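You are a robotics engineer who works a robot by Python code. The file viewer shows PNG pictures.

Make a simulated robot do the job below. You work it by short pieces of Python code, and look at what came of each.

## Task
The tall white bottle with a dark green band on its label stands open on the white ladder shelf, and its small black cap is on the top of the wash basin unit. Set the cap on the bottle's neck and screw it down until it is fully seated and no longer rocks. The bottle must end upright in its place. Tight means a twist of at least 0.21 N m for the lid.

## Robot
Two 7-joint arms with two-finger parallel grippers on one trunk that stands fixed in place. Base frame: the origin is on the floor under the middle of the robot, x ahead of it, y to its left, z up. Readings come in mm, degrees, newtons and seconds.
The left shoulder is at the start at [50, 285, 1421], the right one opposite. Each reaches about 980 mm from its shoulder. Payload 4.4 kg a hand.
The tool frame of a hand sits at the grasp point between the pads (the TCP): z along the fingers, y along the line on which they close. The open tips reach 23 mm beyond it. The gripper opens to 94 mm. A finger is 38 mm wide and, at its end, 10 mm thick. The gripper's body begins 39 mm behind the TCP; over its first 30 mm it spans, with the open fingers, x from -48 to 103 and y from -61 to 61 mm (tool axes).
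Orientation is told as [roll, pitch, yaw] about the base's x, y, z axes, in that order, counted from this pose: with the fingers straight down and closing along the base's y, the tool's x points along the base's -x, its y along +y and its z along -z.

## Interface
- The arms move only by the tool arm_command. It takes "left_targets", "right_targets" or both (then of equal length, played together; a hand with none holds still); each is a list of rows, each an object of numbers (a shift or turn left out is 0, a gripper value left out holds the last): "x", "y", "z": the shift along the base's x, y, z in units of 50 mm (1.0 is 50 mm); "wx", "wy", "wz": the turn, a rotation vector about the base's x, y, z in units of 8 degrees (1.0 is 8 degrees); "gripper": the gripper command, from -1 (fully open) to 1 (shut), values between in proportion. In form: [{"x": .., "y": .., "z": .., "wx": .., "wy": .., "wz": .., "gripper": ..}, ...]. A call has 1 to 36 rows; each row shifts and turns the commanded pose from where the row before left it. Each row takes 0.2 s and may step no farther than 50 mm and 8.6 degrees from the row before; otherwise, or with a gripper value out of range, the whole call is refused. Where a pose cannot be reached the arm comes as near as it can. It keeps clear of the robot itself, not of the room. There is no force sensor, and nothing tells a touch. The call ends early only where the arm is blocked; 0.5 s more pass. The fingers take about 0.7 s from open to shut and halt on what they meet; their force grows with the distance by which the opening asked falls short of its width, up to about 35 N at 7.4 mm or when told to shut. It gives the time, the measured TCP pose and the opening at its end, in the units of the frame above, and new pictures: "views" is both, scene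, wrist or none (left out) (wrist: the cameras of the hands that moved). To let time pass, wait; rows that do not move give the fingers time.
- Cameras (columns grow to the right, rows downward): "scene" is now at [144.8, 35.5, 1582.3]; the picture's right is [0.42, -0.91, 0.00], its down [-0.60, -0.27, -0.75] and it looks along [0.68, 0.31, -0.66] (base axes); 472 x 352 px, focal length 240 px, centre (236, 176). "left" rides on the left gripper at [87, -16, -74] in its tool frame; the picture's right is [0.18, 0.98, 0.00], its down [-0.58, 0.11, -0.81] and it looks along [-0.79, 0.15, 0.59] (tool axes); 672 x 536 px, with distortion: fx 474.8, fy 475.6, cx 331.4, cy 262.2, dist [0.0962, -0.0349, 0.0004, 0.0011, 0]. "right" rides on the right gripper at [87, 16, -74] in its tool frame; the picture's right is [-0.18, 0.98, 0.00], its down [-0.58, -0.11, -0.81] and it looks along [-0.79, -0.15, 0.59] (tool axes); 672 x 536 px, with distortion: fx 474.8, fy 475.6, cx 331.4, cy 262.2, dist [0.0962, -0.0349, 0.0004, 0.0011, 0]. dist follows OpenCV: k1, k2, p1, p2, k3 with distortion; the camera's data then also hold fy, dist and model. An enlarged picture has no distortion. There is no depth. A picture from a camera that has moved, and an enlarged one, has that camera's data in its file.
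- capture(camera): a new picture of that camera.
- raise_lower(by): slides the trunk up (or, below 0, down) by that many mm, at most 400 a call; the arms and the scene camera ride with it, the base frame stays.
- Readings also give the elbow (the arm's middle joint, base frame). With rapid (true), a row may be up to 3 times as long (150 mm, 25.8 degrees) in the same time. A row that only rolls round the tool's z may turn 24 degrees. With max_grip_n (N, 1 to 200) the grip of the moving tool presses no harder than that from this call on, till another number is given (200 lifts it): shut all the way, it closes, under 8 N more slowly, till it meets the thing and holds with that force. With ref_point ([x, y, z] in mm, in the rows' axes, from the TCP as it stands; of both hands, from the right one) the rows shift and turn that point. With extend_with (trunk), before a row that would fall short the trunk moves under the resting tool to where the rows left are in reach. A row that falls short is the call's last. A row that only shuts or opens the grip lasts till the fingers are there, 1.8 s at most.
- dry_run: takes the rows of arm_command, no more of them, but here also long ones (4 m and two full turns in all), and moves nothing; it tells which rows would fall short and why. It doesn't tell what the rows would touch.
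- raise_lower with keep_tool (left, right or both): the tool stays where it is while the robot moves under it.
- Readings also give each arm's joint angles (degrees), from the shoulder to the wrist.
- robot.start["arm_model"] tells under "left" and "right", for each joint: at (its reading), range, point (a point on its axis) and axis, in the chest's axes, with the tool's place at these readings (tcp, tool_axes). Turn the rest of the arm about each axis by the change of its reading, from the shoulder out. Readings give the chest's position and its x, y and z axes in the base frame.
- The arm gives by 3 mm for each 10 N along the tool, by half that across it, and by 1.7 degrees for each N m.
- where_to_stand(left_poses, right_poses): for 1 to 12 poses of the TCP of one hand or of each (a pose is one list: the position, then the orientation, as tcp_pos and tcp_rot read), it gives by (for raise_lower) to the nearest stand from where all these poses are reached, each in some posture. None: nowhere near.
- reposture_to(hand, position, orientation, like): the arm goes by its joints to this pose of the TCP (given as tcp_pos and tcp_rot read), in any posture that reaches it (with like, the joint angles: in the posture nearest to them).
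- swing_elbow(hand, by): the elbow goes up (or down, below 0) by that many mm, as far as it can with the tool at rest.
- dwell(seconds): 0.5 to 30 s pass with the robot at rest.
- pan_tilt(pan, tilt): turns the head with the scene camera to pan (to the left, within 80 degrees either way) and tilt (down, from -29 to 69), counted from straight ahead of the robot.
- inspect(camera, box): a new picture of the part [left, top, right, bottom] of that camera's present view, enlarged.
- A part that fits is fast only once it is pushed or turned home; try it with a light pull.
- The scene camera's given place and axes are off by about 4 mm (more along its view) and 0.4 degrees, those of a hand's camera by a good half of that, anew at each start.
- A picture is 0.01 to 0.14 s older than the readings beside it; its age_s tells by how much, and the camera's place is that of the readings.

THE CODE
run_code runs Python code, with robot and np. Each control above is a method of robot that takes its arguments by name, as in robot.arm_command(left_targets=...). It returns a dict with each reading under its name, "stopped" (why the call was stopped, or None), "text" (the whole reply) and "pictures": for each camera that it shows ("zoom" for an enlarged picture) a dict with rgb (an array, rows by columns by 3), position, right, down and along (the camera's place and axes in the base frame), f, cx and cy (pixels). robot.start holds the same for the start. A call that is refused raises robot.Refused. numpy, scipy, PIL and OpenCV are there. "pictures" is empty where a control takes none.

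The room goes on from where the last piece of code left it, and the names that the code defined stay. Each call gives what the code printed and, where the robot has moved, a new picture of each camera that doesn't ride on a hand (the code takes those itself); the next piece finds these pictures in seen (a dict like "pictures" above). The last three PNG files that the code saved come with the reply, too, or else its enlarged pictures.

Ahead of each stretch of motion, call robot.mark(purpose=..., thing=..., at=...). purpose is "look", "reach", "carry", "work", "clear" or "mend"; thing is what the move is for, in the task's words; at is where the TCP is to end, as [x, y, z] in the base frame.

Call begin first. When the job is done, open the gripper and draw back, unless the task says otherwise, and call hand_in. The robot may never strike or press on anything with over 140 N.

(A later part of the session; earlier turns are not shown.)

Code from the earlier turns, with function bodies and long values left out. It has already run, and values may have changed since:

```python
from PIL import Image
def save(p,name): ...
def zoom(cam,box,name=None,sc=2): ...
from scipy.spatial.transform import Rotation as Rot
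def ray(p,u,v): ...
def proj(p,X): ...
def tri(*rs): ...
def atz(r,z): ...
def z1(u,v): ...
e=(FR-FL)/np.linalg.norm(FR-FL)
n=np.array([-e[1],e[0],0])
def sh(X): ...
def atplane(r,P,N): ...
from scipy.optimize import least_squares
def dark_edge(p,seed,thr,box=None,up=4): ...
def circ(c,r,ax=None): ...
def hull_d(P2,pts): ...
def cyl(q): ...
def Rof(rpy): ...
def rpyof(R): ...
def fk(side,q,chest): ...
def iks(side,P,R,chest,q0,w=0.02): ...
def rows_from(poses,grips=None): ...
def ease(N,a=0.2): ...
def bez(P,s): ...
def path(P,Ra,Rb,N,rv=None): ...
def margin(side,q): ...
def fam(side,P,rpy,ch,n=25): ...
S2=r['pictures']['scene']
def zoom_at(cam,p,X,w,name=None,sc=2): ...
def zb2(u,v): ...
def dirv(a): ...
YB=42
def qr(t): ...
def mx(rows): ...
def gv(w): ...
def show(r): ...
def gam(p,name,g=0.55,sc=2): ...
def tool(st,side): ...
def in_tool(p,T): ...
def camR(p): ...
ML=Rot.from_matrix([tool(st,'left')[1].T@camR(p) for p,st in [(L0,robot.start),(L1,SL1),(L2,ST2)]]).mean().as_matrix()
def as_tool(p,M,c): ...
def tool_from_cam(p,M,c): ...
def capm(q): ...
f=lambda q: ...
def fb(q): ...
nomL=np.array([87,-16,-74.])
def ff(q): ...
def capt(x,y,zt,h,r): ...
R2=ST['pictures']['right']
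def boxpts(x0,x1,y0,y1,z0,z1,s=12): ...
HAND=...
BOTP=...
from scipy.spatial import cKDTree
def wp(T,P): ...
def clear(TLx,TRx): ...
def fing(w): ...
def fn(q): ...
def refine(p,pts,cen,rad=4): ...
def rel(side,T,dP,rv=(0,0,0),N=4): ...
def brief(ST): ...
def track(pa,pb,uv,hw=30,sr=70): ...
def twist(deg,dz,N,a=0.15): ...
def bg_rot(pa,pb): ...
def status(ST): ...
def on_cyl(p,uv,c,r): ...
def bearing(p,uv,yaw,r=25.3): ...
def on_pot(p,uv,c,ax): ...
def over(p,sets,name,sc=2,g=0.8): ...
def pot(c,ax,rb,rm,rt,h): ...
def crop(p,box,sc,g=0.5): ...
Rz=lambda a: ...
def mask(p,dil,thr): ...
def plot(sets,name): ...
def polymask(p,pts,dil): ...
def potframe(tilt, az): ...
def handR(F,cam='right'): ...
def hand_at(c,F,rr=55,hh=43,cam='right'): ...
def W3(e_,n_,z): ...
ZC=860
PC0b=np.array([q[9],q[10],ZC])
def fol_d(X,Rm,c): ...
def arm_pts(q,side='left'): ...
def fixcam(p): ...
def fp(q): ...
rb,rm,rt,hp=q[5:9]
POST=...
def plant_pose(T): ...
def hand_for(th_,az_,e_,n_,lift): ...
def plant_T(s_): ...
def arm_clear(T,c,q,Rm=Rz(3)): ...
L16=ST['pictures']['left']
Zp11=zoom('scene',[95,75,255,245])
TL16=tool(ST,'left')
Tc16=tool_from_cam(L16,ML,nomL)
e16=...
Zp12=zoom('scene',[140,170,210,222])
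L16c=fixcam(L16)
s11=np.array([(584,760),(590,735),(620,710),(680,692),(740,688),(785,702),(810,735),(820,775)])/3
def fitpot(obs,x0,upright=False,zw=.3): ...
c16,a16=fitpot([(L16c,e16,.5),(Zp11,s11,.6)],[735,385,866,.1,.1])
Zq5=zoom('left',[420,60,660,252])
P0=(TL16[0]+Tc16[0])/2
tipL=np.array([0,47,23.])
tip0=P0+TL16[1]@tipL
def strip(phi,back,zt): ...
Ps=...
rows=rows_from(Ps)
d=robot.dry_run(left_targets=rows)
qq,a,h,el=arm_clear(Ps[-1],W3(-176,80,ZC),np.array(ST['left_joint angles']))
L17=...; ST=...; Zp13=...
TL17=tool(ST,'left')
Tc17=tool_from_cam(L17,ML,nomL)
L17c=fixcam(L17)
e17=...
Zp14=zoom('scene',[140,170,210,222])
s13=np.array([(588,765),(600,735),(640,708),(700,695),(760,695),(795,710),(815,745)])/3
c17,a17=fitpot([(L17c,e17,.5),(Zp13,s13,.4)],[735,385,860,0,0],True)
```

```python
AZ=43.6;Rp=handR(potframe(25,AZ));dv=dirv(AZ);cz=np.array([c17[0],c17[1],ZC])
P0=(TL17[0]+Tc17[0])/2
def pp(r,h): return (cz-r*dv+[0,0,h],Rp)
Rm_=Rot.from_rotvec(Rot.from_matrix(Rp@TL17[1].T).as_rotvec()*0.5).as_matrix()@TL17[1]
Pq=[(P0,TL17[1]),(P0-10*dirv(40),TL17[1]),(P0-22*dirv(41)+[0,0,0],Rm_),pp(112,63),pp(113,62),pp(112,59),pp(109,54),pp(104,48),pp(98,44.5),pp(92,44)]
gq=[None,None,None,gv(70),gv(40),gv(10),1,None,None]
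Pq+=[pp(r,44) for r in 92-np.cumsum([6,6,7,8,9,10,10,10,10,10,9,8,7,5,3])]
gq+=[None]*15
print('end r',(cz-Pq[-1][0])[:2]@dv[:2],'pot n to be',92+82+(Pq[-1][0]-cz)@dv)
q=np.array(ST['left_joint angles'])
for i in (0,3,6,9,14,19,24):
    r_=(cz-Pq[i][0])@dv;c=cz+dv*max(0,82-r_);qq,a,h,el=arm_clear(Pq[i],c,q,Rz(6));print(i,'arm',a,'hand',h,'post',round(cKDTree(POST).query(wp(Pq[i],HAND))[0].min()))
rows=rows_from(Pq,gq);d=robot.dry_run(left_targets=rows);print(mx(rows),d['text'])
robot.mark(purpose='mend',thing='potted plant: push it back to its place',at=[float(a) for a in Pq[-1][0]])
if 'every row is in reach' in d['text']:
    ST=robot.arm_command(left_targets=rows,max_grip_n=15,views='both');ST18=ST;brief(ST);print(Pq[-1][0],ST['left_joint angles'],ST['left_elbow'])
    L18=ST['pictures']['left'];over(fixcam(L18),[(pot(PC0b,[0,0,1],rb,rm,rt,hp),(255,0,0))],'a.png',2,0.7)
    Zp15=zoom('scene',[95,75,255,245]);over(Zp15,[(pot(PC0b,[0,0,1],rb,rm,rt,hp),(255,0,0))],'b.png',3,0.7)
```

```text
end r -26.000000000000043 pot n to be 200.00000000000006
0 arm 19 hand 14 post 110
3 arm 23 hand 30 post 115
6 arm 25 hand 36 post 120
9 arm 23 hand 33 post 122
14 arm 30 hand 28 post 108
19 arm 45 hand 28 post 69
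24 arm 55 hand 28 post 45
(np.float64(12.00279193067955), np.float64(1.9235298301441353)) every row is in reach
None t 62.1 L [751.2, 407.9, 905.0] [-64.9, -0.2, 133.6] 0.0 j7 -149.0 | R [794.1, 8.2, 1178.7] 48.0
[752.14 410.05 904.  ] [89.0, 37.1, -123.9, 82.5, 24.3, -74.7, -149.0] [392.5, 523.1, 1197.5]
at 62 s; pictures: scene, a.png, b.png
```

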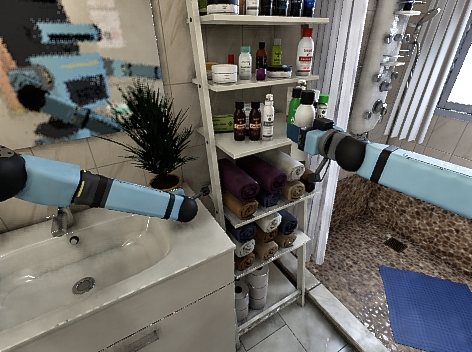

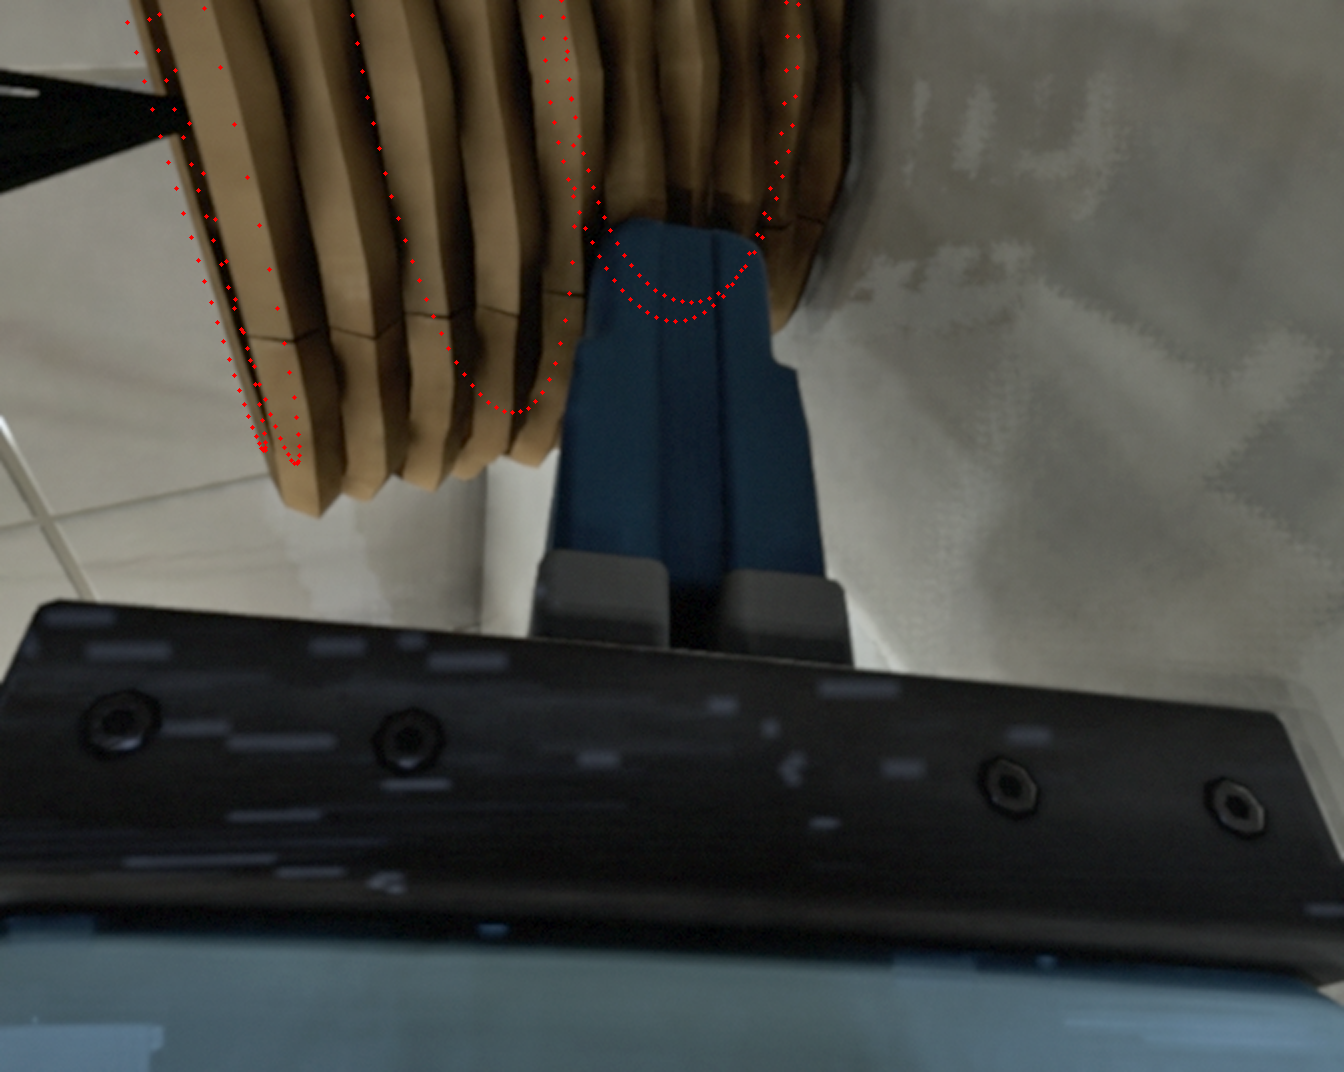

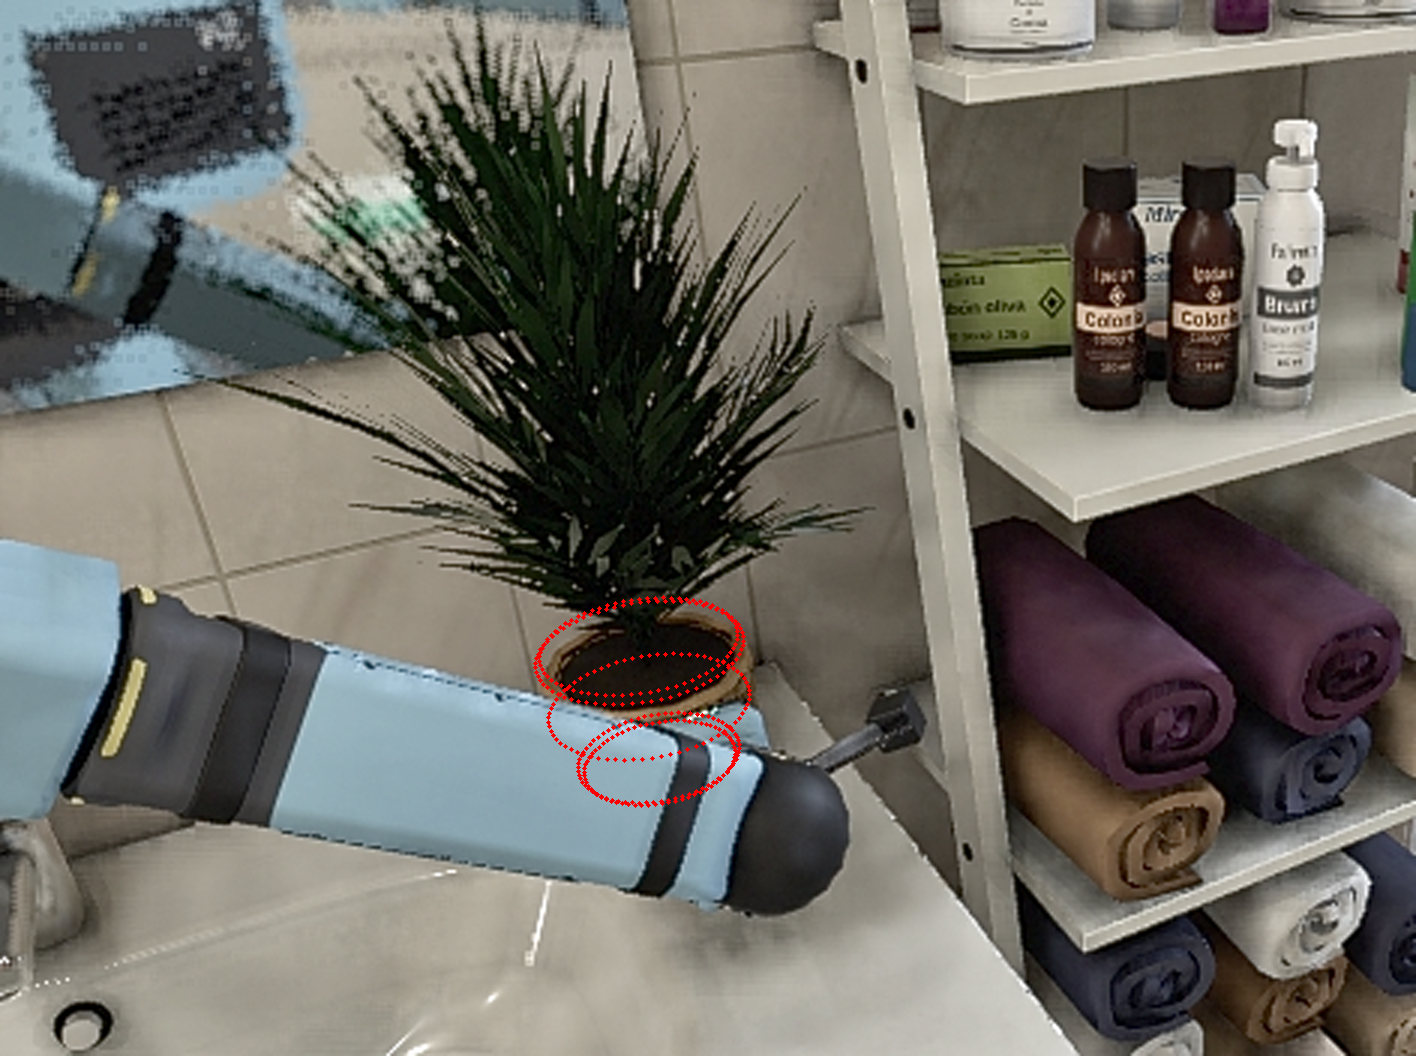

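```python
L18c=fixcam(L18);TL18=tool(ST,'left');TR18=tool(ST,'right')
e18=np.array([(133,2),(175,160),(235,340),(280,500),(320,517),(370,499),(435,491),(537,467),(790,325),(830,215),(851,150),(853,20)])/2
s15=np.array([(540,680),(552,650),(590,622),(690,609),(730,622),(750,655)])/3
c18,a18=fitpot([(L18c,e18,.5),(Zp15,s15,.4)],[810,465,860,0,0]);print('off its place by',np.linalg.norm((c18-PC0b)[:2]))
for uv in[(255,337),(410,315),(545,293)]:
    v=on_pot(L18c,(uv[0]/2,uv[1]/2),c18,np.array([0,0,1.]));print('seam',np.degrees(np.arctan2(v[1],v[0])))
R18=robot.capture(camera='right')['pictures']['right']
Image.fromarray(np.hstack([crop(R2,(60,0,560,360),2,0.7)[:, 200:900],crop(R18,(60,0,560,360),2,0.7)[:,200:900]])).save('a.png')
Zb18=zoom_at('scene',ST['pictures']['scene'],TR18[0]+[0,0,10],110,'b.png',3)
cP=np.array([c18[0],c18[1],ZC])
HOME=np.array([833,200.3,1165.5])+2*e+2.5*n
N=16
END=W3(-215,-190,1010)
PL=path([TL18[0],TL18[0]-200*dv+[0,0,3],TL18[0]-260*dv+[0,0,20],END],TL18[1],TL18[1],N)
PR=path([TR18[0],W3(40,-110,1182),W3(29,-20,1184),HOME+[0,0,17],HOME+[0,0,5]],TR18[1],Rof([0,-90,YB]),N)
q=np.array(ST['left_joint angles']);qr_=np.array(ST['right_joint angles'])
for a,b in zip(PL,PR):
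    q,aa,hh,el=arm_clear(a,cP,q,Rz(6));print(sh(a[0]).round(),sh(b[0]).round(),'L arm',aa,'L hand',hh,'R hand',round(fol_d(wp(b,np.vstack([HAND,BOTP])),Rz(6),cP)),'hands',round(clear(a,b)),'j6',round(q[5]))
rl=rows_from(PL);rr=rows_from(PR);print(mx(rl),mx(rr),robot.dry_run(left_targets=rl,right_targets=rr)['text'])
```

```text
pot [808.92 463.97 858.88] [-172.87  195.93  858.88] tilt 1.0 az 15 res 0.82 lowest 858.123698930037
off its place by 14.02955680469985
seam -137.21716680740784
seam -125.39051638195983
seam -126.96223978870658
[-175.  115.  905.] [ 135. -140. 1179.] L arm 52 L hand 26 R hand 236 hands 253 j6 -75
[-175.  108.  905.] [ 131. -139. 1179.] L arm 55 L hand 30 R hand 231 hands 245 j6 -76
[-176.   92.  905.] [ 122. -135. 1179.] L arm 62 L hand 40 R hand 222 hands 228 j6 -78
[-177.   69.  906.] [ 108. -129. 1180.] L arm 70 L hand 53 R hand 208 hands 204 j6 -81
[-178.   43.  907.] [  95. -121. 1180.] L arm 79 L hand 68 R hand 193 hands 180 j6 -84
[-179.   18.  908.] [  83. -111. 1181.] L arm 85 L hand 83 R hand 178 hands 150 j6 -88
[-180.   -7.  910.] [  72.  -99. 1181.] L arm 91 L hand 96 R hand 164 hands 122 j6 -91
[-181.  -32.  913.] [  62.  -87. 1182.] L arm 96 L hand 110 R hand 151 hands 102 j6 -94
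[-183.  -57.  917.] [  54.  -74. 1182.] L arm 101 L hand 123 R hand 140 hands 92 j6 -98
[-185.  -81.  923.] [  47.  -60. 1182.] L arm 104 L hand 136 R hand 130 hands 83 j6 -101
[-187. -105.  930.] [  42.  -45. 1182.] L arm 107 L hand 146 R hand 120 hands 84 j6 -104
[-191. -128.  941.] [  37.  -30. 1182.] L arm 109 L hand 154 R hand 109 hands 87 j6 -108
[-196. -148.  955.] [  34.  -15. 1181.] L arm 109 L hand 159 R hand 97 hands 96 j6 -111
[-202. -165.  973.] [  32.    1. 1180.] L arm 110 L hand 162 R hand 87 hands 98 j6 -114
[-208. -179.  991.] [  31.   15. 1178.] L arm 107 L hand 165 R hand 80 hands 95 j6 -115
[-213. -186. 1004.] [  31.   24. 1174.] L arm 107 L hand 165 R hand 76 hands 91 j6 -115
[-215. -190. 1010.] [  31.   27. 1170.] L arm 109 L hand 165 R hand 75 hands 88 j6 -115
(np.float64(25.232755241580712), np.float64(0.0)) (np.float64(15.683051670488776), np.float64(0.026293892493552844)) every row is in reach
at 62 s; pictures: scene, a.png, b.png
```

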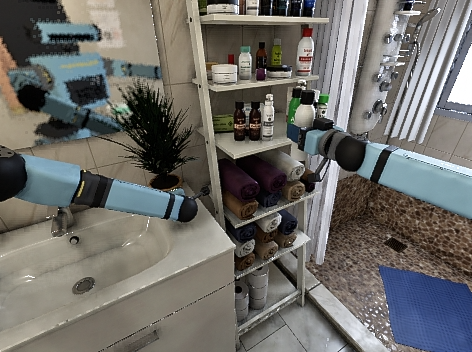

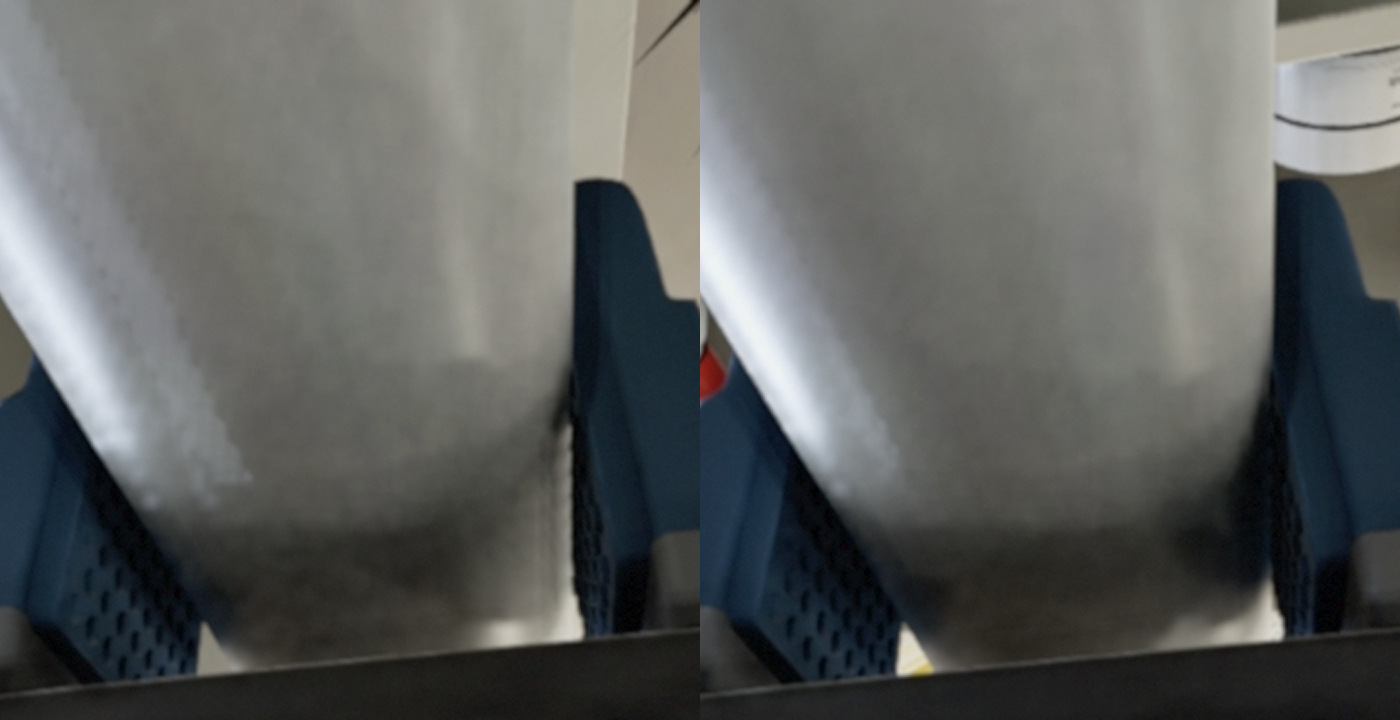

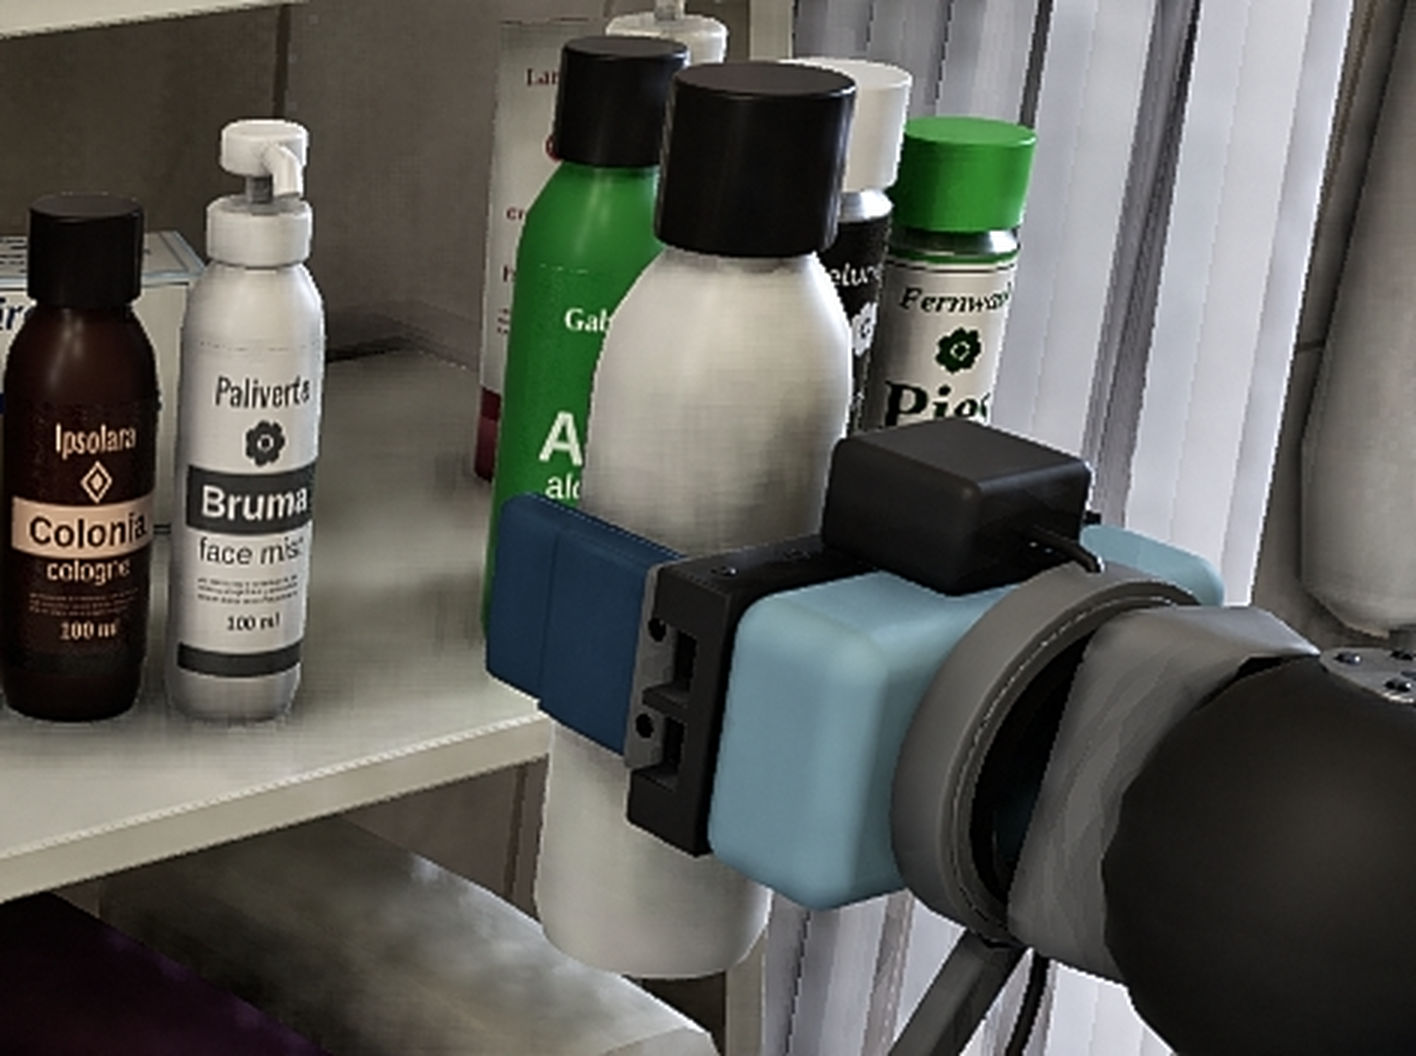

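```python
N=18
END=np.array([500,290,985.]);Rend=handR(potframe(30,15))
PL=path([TL18[0],TL18[0]-150*dv+[0,0,2],TL18[0]-230*dv+[0,0,10],END],TL18[1],TL18[1],N)
rv=Rot.from_matrix(Rend@TL18[1].T).as_rotvec();w=np.r_[np.zeros(6),ease(N-6)]
PL=[(p,Rot.from_rotvec(rv*k).as_matrix()@TL18[1]) for (p,_),k in zip(PL,w)]
gl=[None]*(N-4)+[gv(25),gv(50),gv(75),-1]
R0_=(np.array([TR18[0][0],TR18[0][1]-0.1,1178.1]),TR18[1])
HOME[2]=1165.3
PR=path([R0_[0],W3(40,-110,1182),W3(29,-20,1184),HOME+[0,0,17],HOME+[0,0,8]],TR18[1],Rof([0,-90,YB]),N-3)
PR+=[(HOME+[0,0,k],PR[-1][1]) for k in (4,1.5,0)]
q=np.array(ST['left_joint angles']);out=[]
for a,b in zip(PL,PR):
    q,aa,hh,el=arm_clear(a,cP,q,Rz(6));out.append((aa,hh,round(clear(a,b)),round(q[5]),round(wp(a,HAND)[:,2].min())))
print(out,el,q)
rl=rows_from(PL,gl);rr=rows_from(PR);d=robot.dry_run(left_targets=rl,right_targets=rr);print(mx(rl),mx(rr),d['text'])
if 'every row is in reach' in d['text'] and min(o[0] for o in out)>30 and min(o[2] for o in out)>45:
    robot.mark(purpose='carry',thing='tall white bottle back to its place on the shelf',at=[float(a) for a in HOME])
    ST=robot.arm_command(left_targets=rl,right_targets=rr,views='both');ST19=ST;print(ST['text'],HOME)
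    Zs6=zoom_at('scene',S2,[833,202,1170],110,'a.png',3)
    Zp16=zoom('scene',[95,75,255,245]);over(Zp16,[(pot(PC0b,[0,0,1],rb,rm,rt,hp),(255,0,0))],'b.png',3,0.7)
```

```text
[(52, 26, 253, -75, 857), (55, 29, 245, -75, 857), (59, 36, 230, -77, 857), (66, 46, 207, -79, 858), (73, 59, 184, -82, 858), (80, 71, 159, -85, 859), (85, 83, 132, -87, 860), (91, 93, 109, -89, 862), (97, 105, 98, -90, 864), (104, 115, 95, -91, 868), (112, 127, 96, -91, 872), (120, 137, 104, -91, 878), (128, 145, 114, -92, 885), (138, 150, 136, -91, 895), (150, 156, 147, -91, 905), (163, 162, 151, -90, 917), (175, 166, 157, -88, 927), (184, 168, 163, -86, 934), (189, 170, 167, -85, 937)] [ 323.  602. 1259.] [ 100.8    51.12 -131.52  135.04   11.74  -85.3  -150.49]
(np.float64(20.568798031641265), np.float64(2.824707710817968)) (np.float64(16.58944167712668), np.float64(0.027950000063403094)) every row is in reach
time: 66.0
left_tcp_pos: [499.2, 290.2, 983.4]
left_tcp_rot: [-60.0, 0.1, 105.0]
left_grip_width: 93.6
left_joint angles: [99.4, 51.2, -131.2, 134.5, 10.6, -85.2, -150.4]
left_elbow: [323.0, 601.7, 1255.4]
right_tcp_pos: [835.1, 200.7, 1165.4]
right_tcp_rot: [131.2, -89.5, -89.4]
right_grip_width: 48.0
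right_joint angles: [79.4, -7.2, -78.1, 47.1, -6.0, -11.3, 79.3]
right_elbow: [458.3, -213.0, 1153.3]
left joints allow a turn about the tool's z of: [30.0, -360.0]
right joints allow a turn about the tool's z of: [160.0, -350.0]
trunk travel left (down, up): [-300.0, 263.0]
chest position: [-0.4, -0.2, 1225.0]
chest axes: [[1.0, 0.0, -0.0001], [0.0, 1.0, 0.0002], [0.0001, -0.0002, 1.0]]
head pan, tilt: [15.0, 30.0] [ 836.18  200.69 1165.3 ]
at 66 s; pictures: scene, a.png, b.png
```

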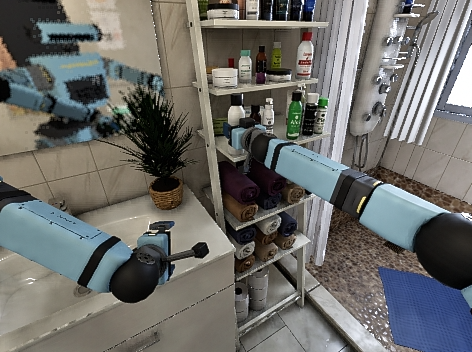

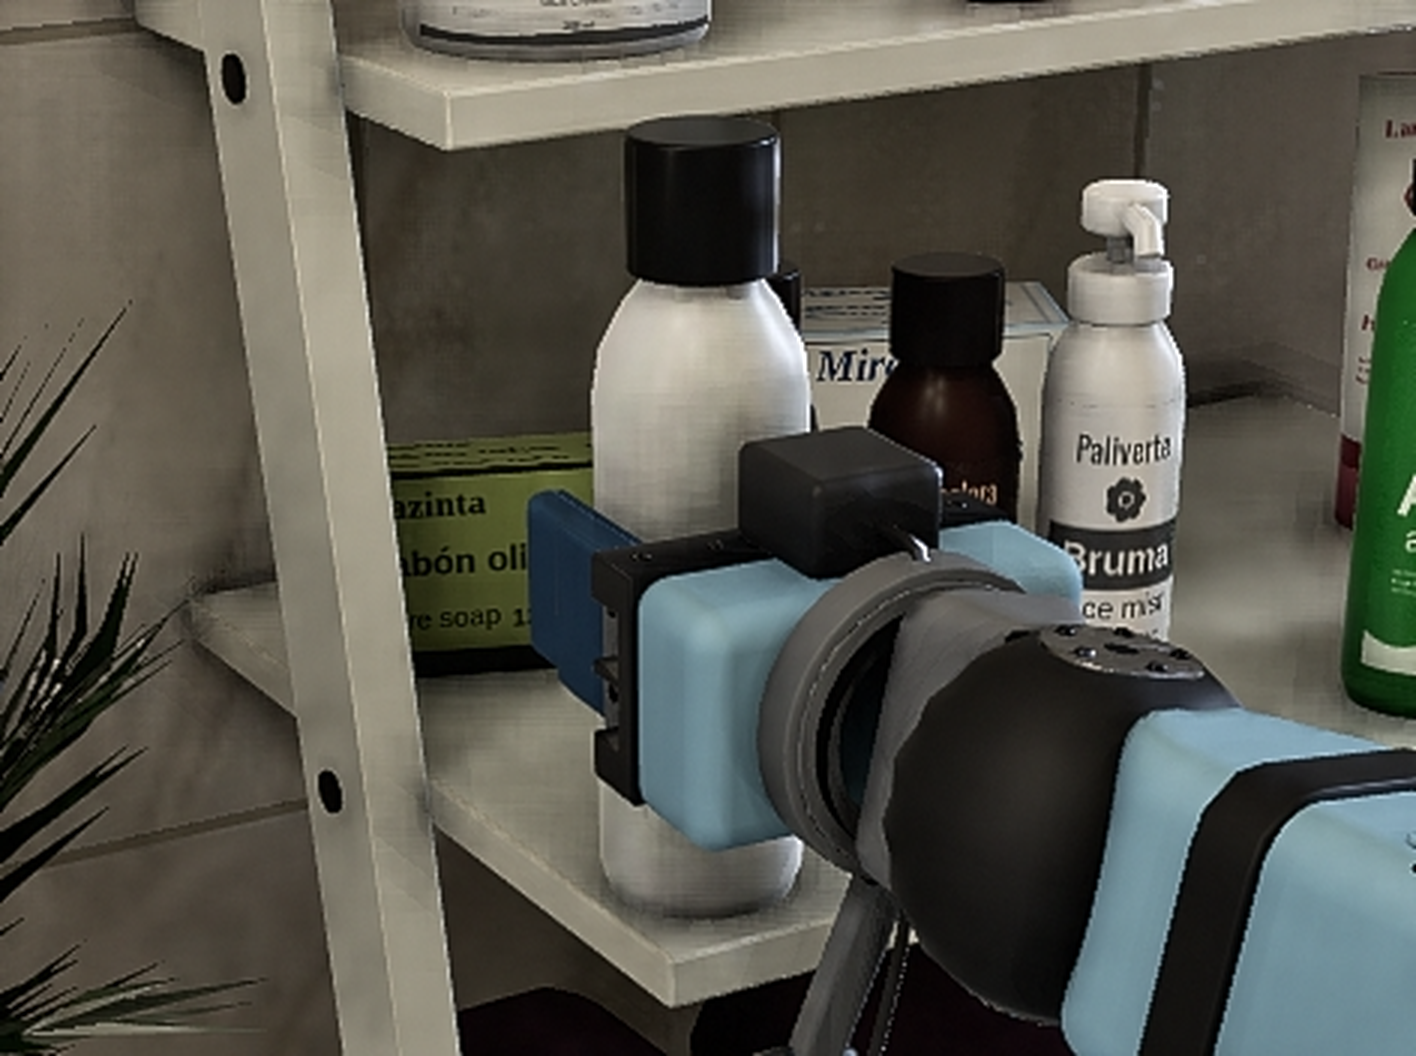

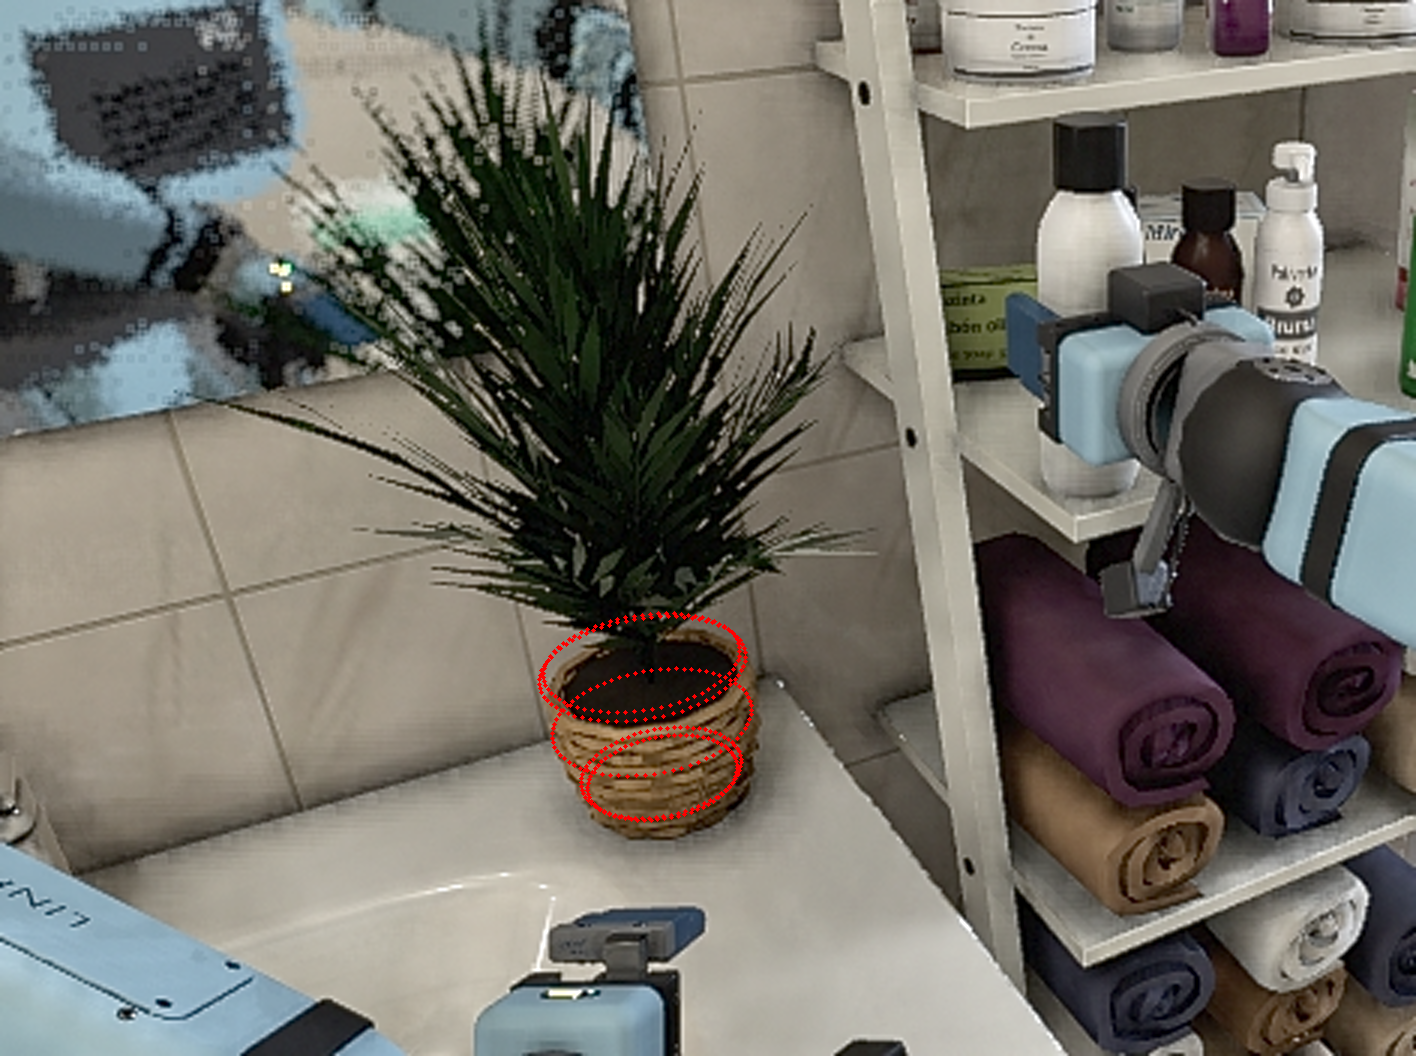

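```python
TR19=tool(ST,'right')
Pe=TR19[0]-170*dirv(YB)+[0,-10,5]
P=path([TR19[0],TR19[0]-100*dirv(YB),Pe],TR19[1],TR19[1],9)
rows=[dict(z=-0.014),dict(gripper=gv(58)),dict(gripper=gv(72)),dict(gripper=gv(86)),dict(gripper=-1)]+rows_from(P)
d=robot.dry_run(right_targets=rows);print(d['text'])
robot.mark(purpose='clear',thing='tall white bottle',at=[float(a) for a in Pe])
ST=robot.arm_command(right_targets=rows,views='both');ST20=ST;brief(ST)
Zs7=zoom_at('scene',S2,[833,202,1170],110,'a.png',3)
R20=ST['pictures']['right'];u,v=proj(R20,[836,201,1235]);Zr7=zoom('right',[int(u-90),max(0,int(v-72)),int(u+90),max(0,int(v-72))+144]);gam(Zr7,'b.png',0.7)
Sf=ST['pictures']['scene']
Image.fromarray(np.hstack([crop(S2,(0,0,340,300),2,0.9),crop(Sf,(0,0,340,300),2,0.9)])).save('c.png')
```

```text
every row is in reach
None t 69.5 L [499.5, 290.2, 983.3] [-60.0, 0.1, 105.0] 93.6 j7 -150.4 | R [709.6, 77.6, 1168.3] 94.4
at 69 s; pictures: scene, a.png, b.png, c.png
```

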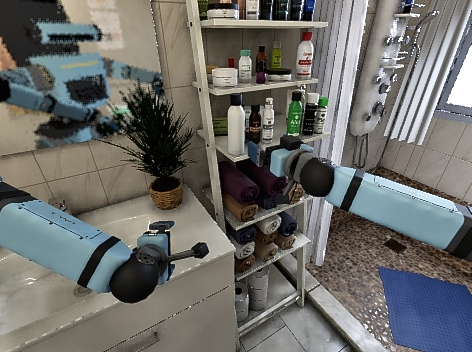

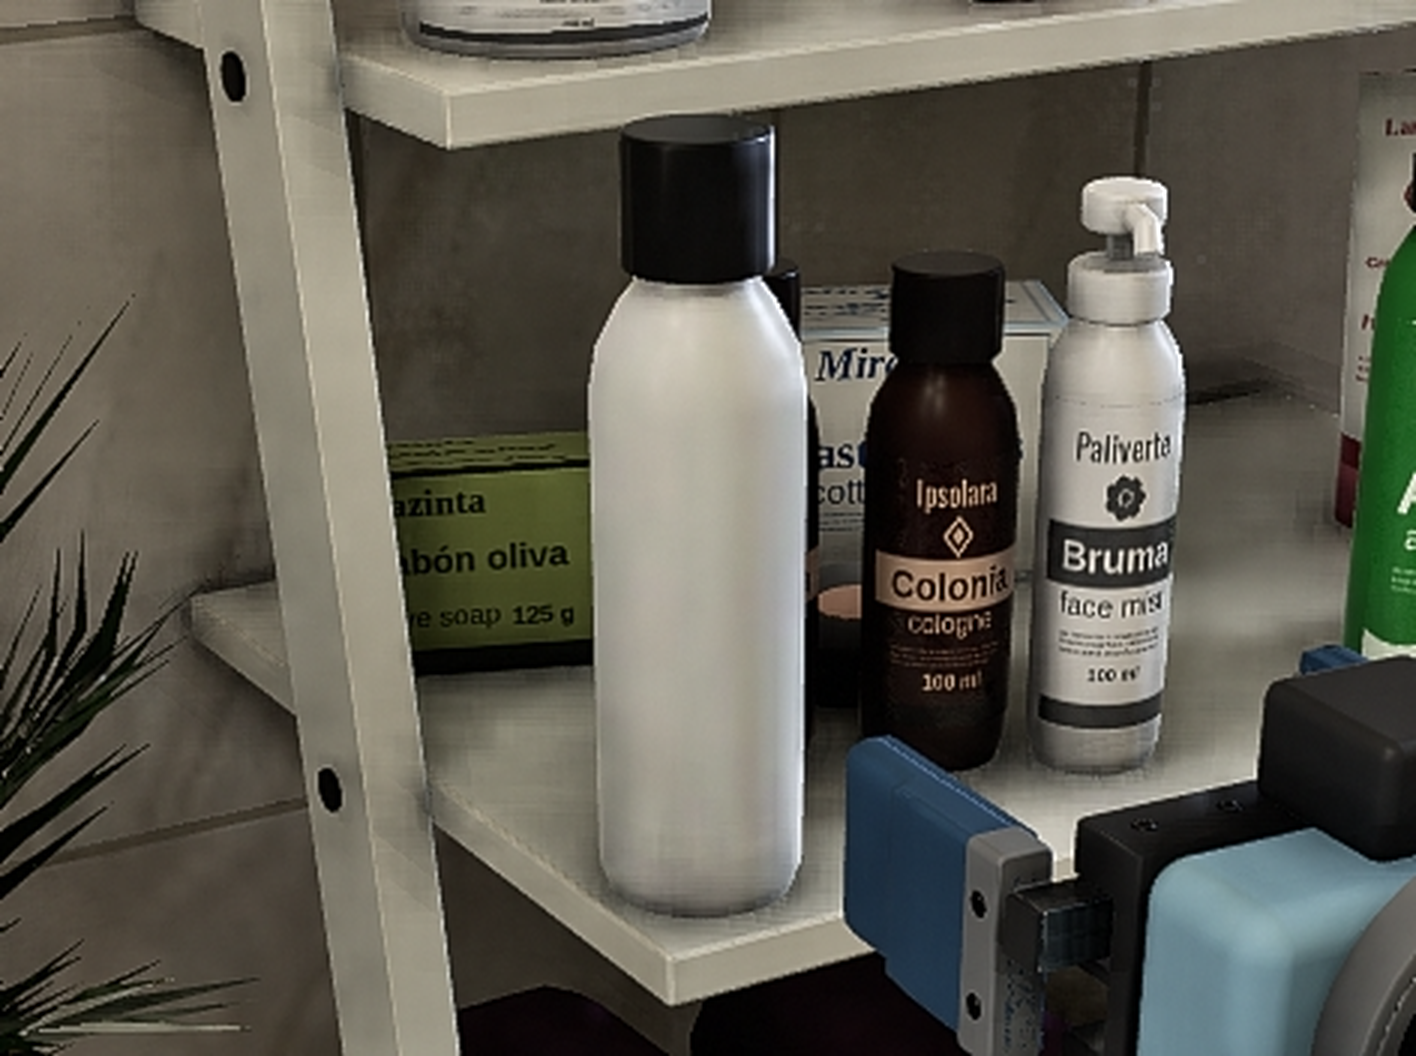

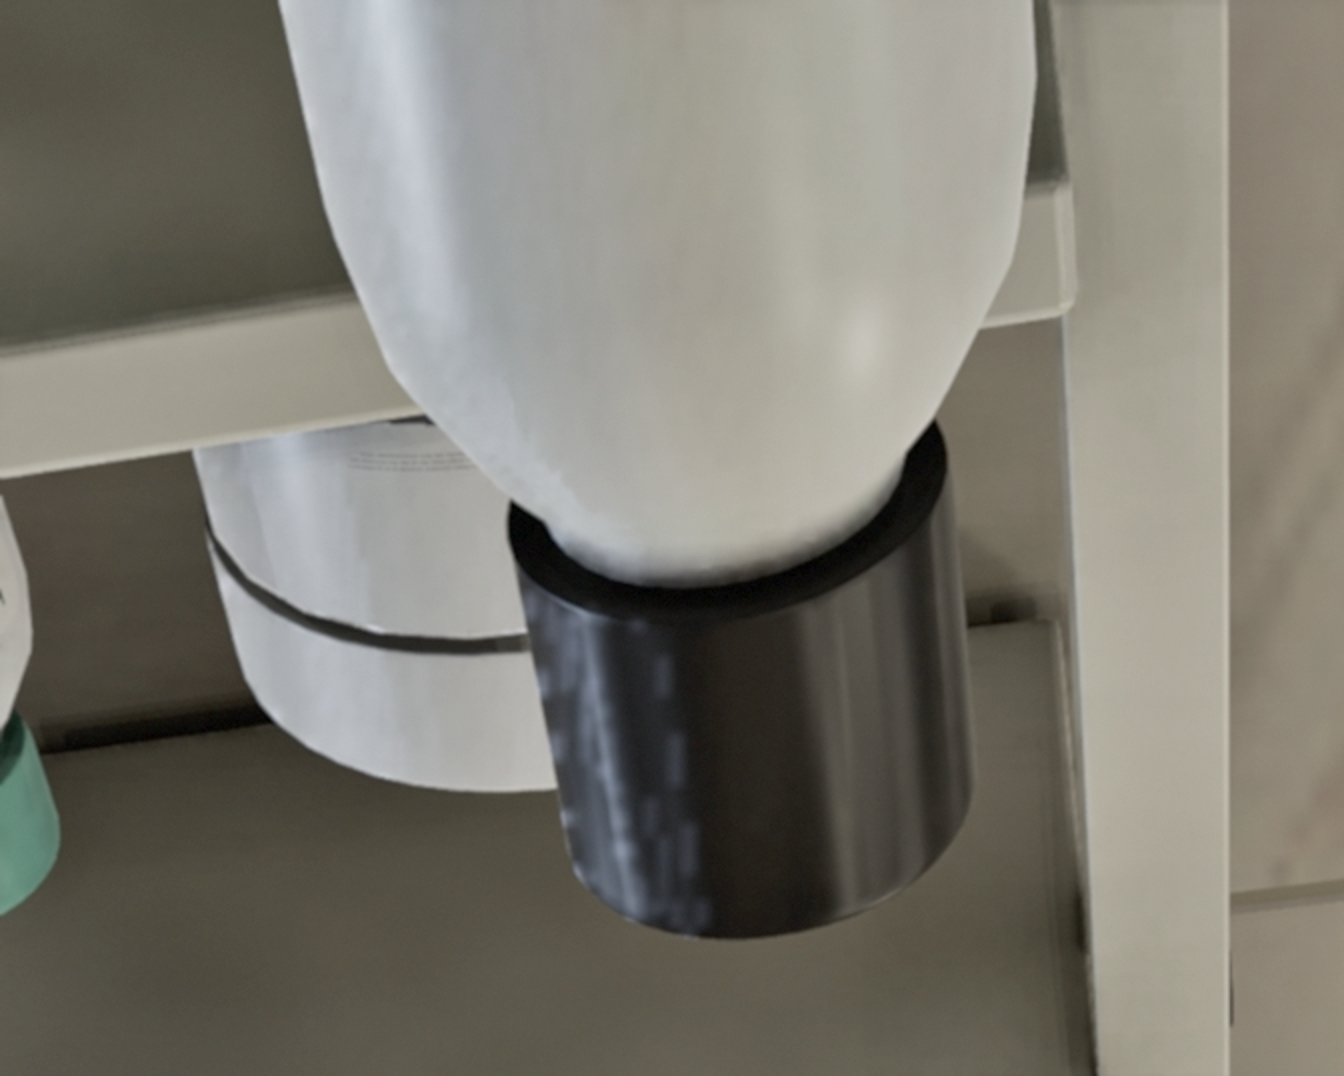

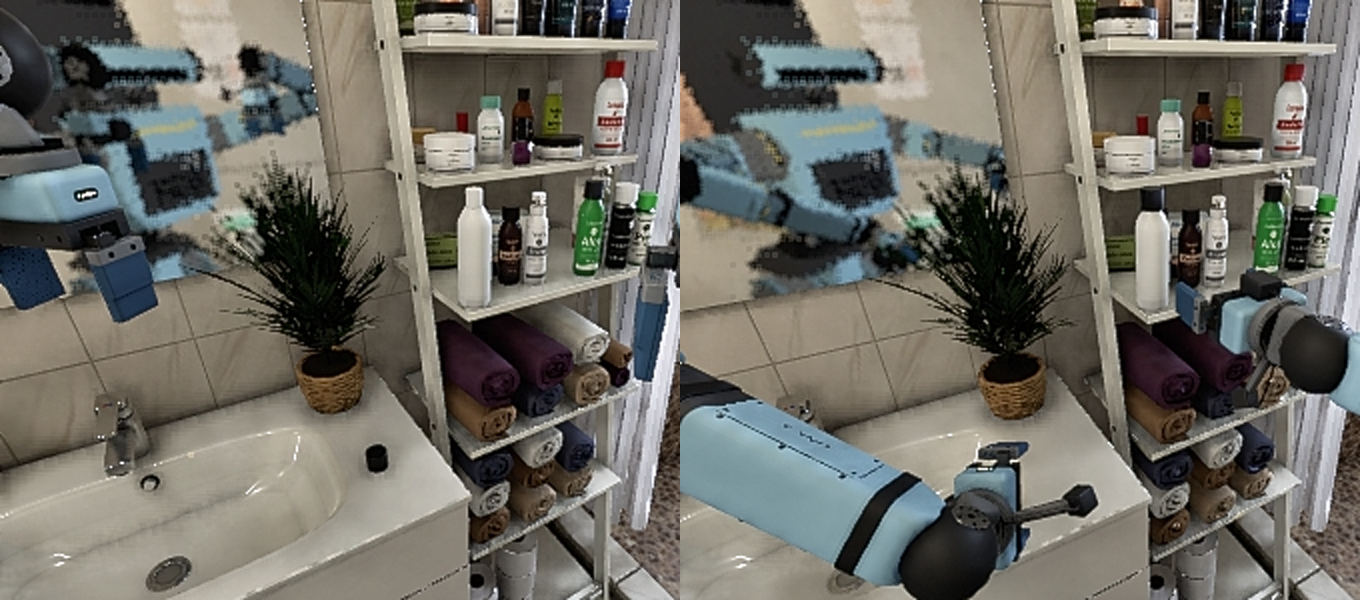

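Request:
hand_in()

```text
Handed in.
```

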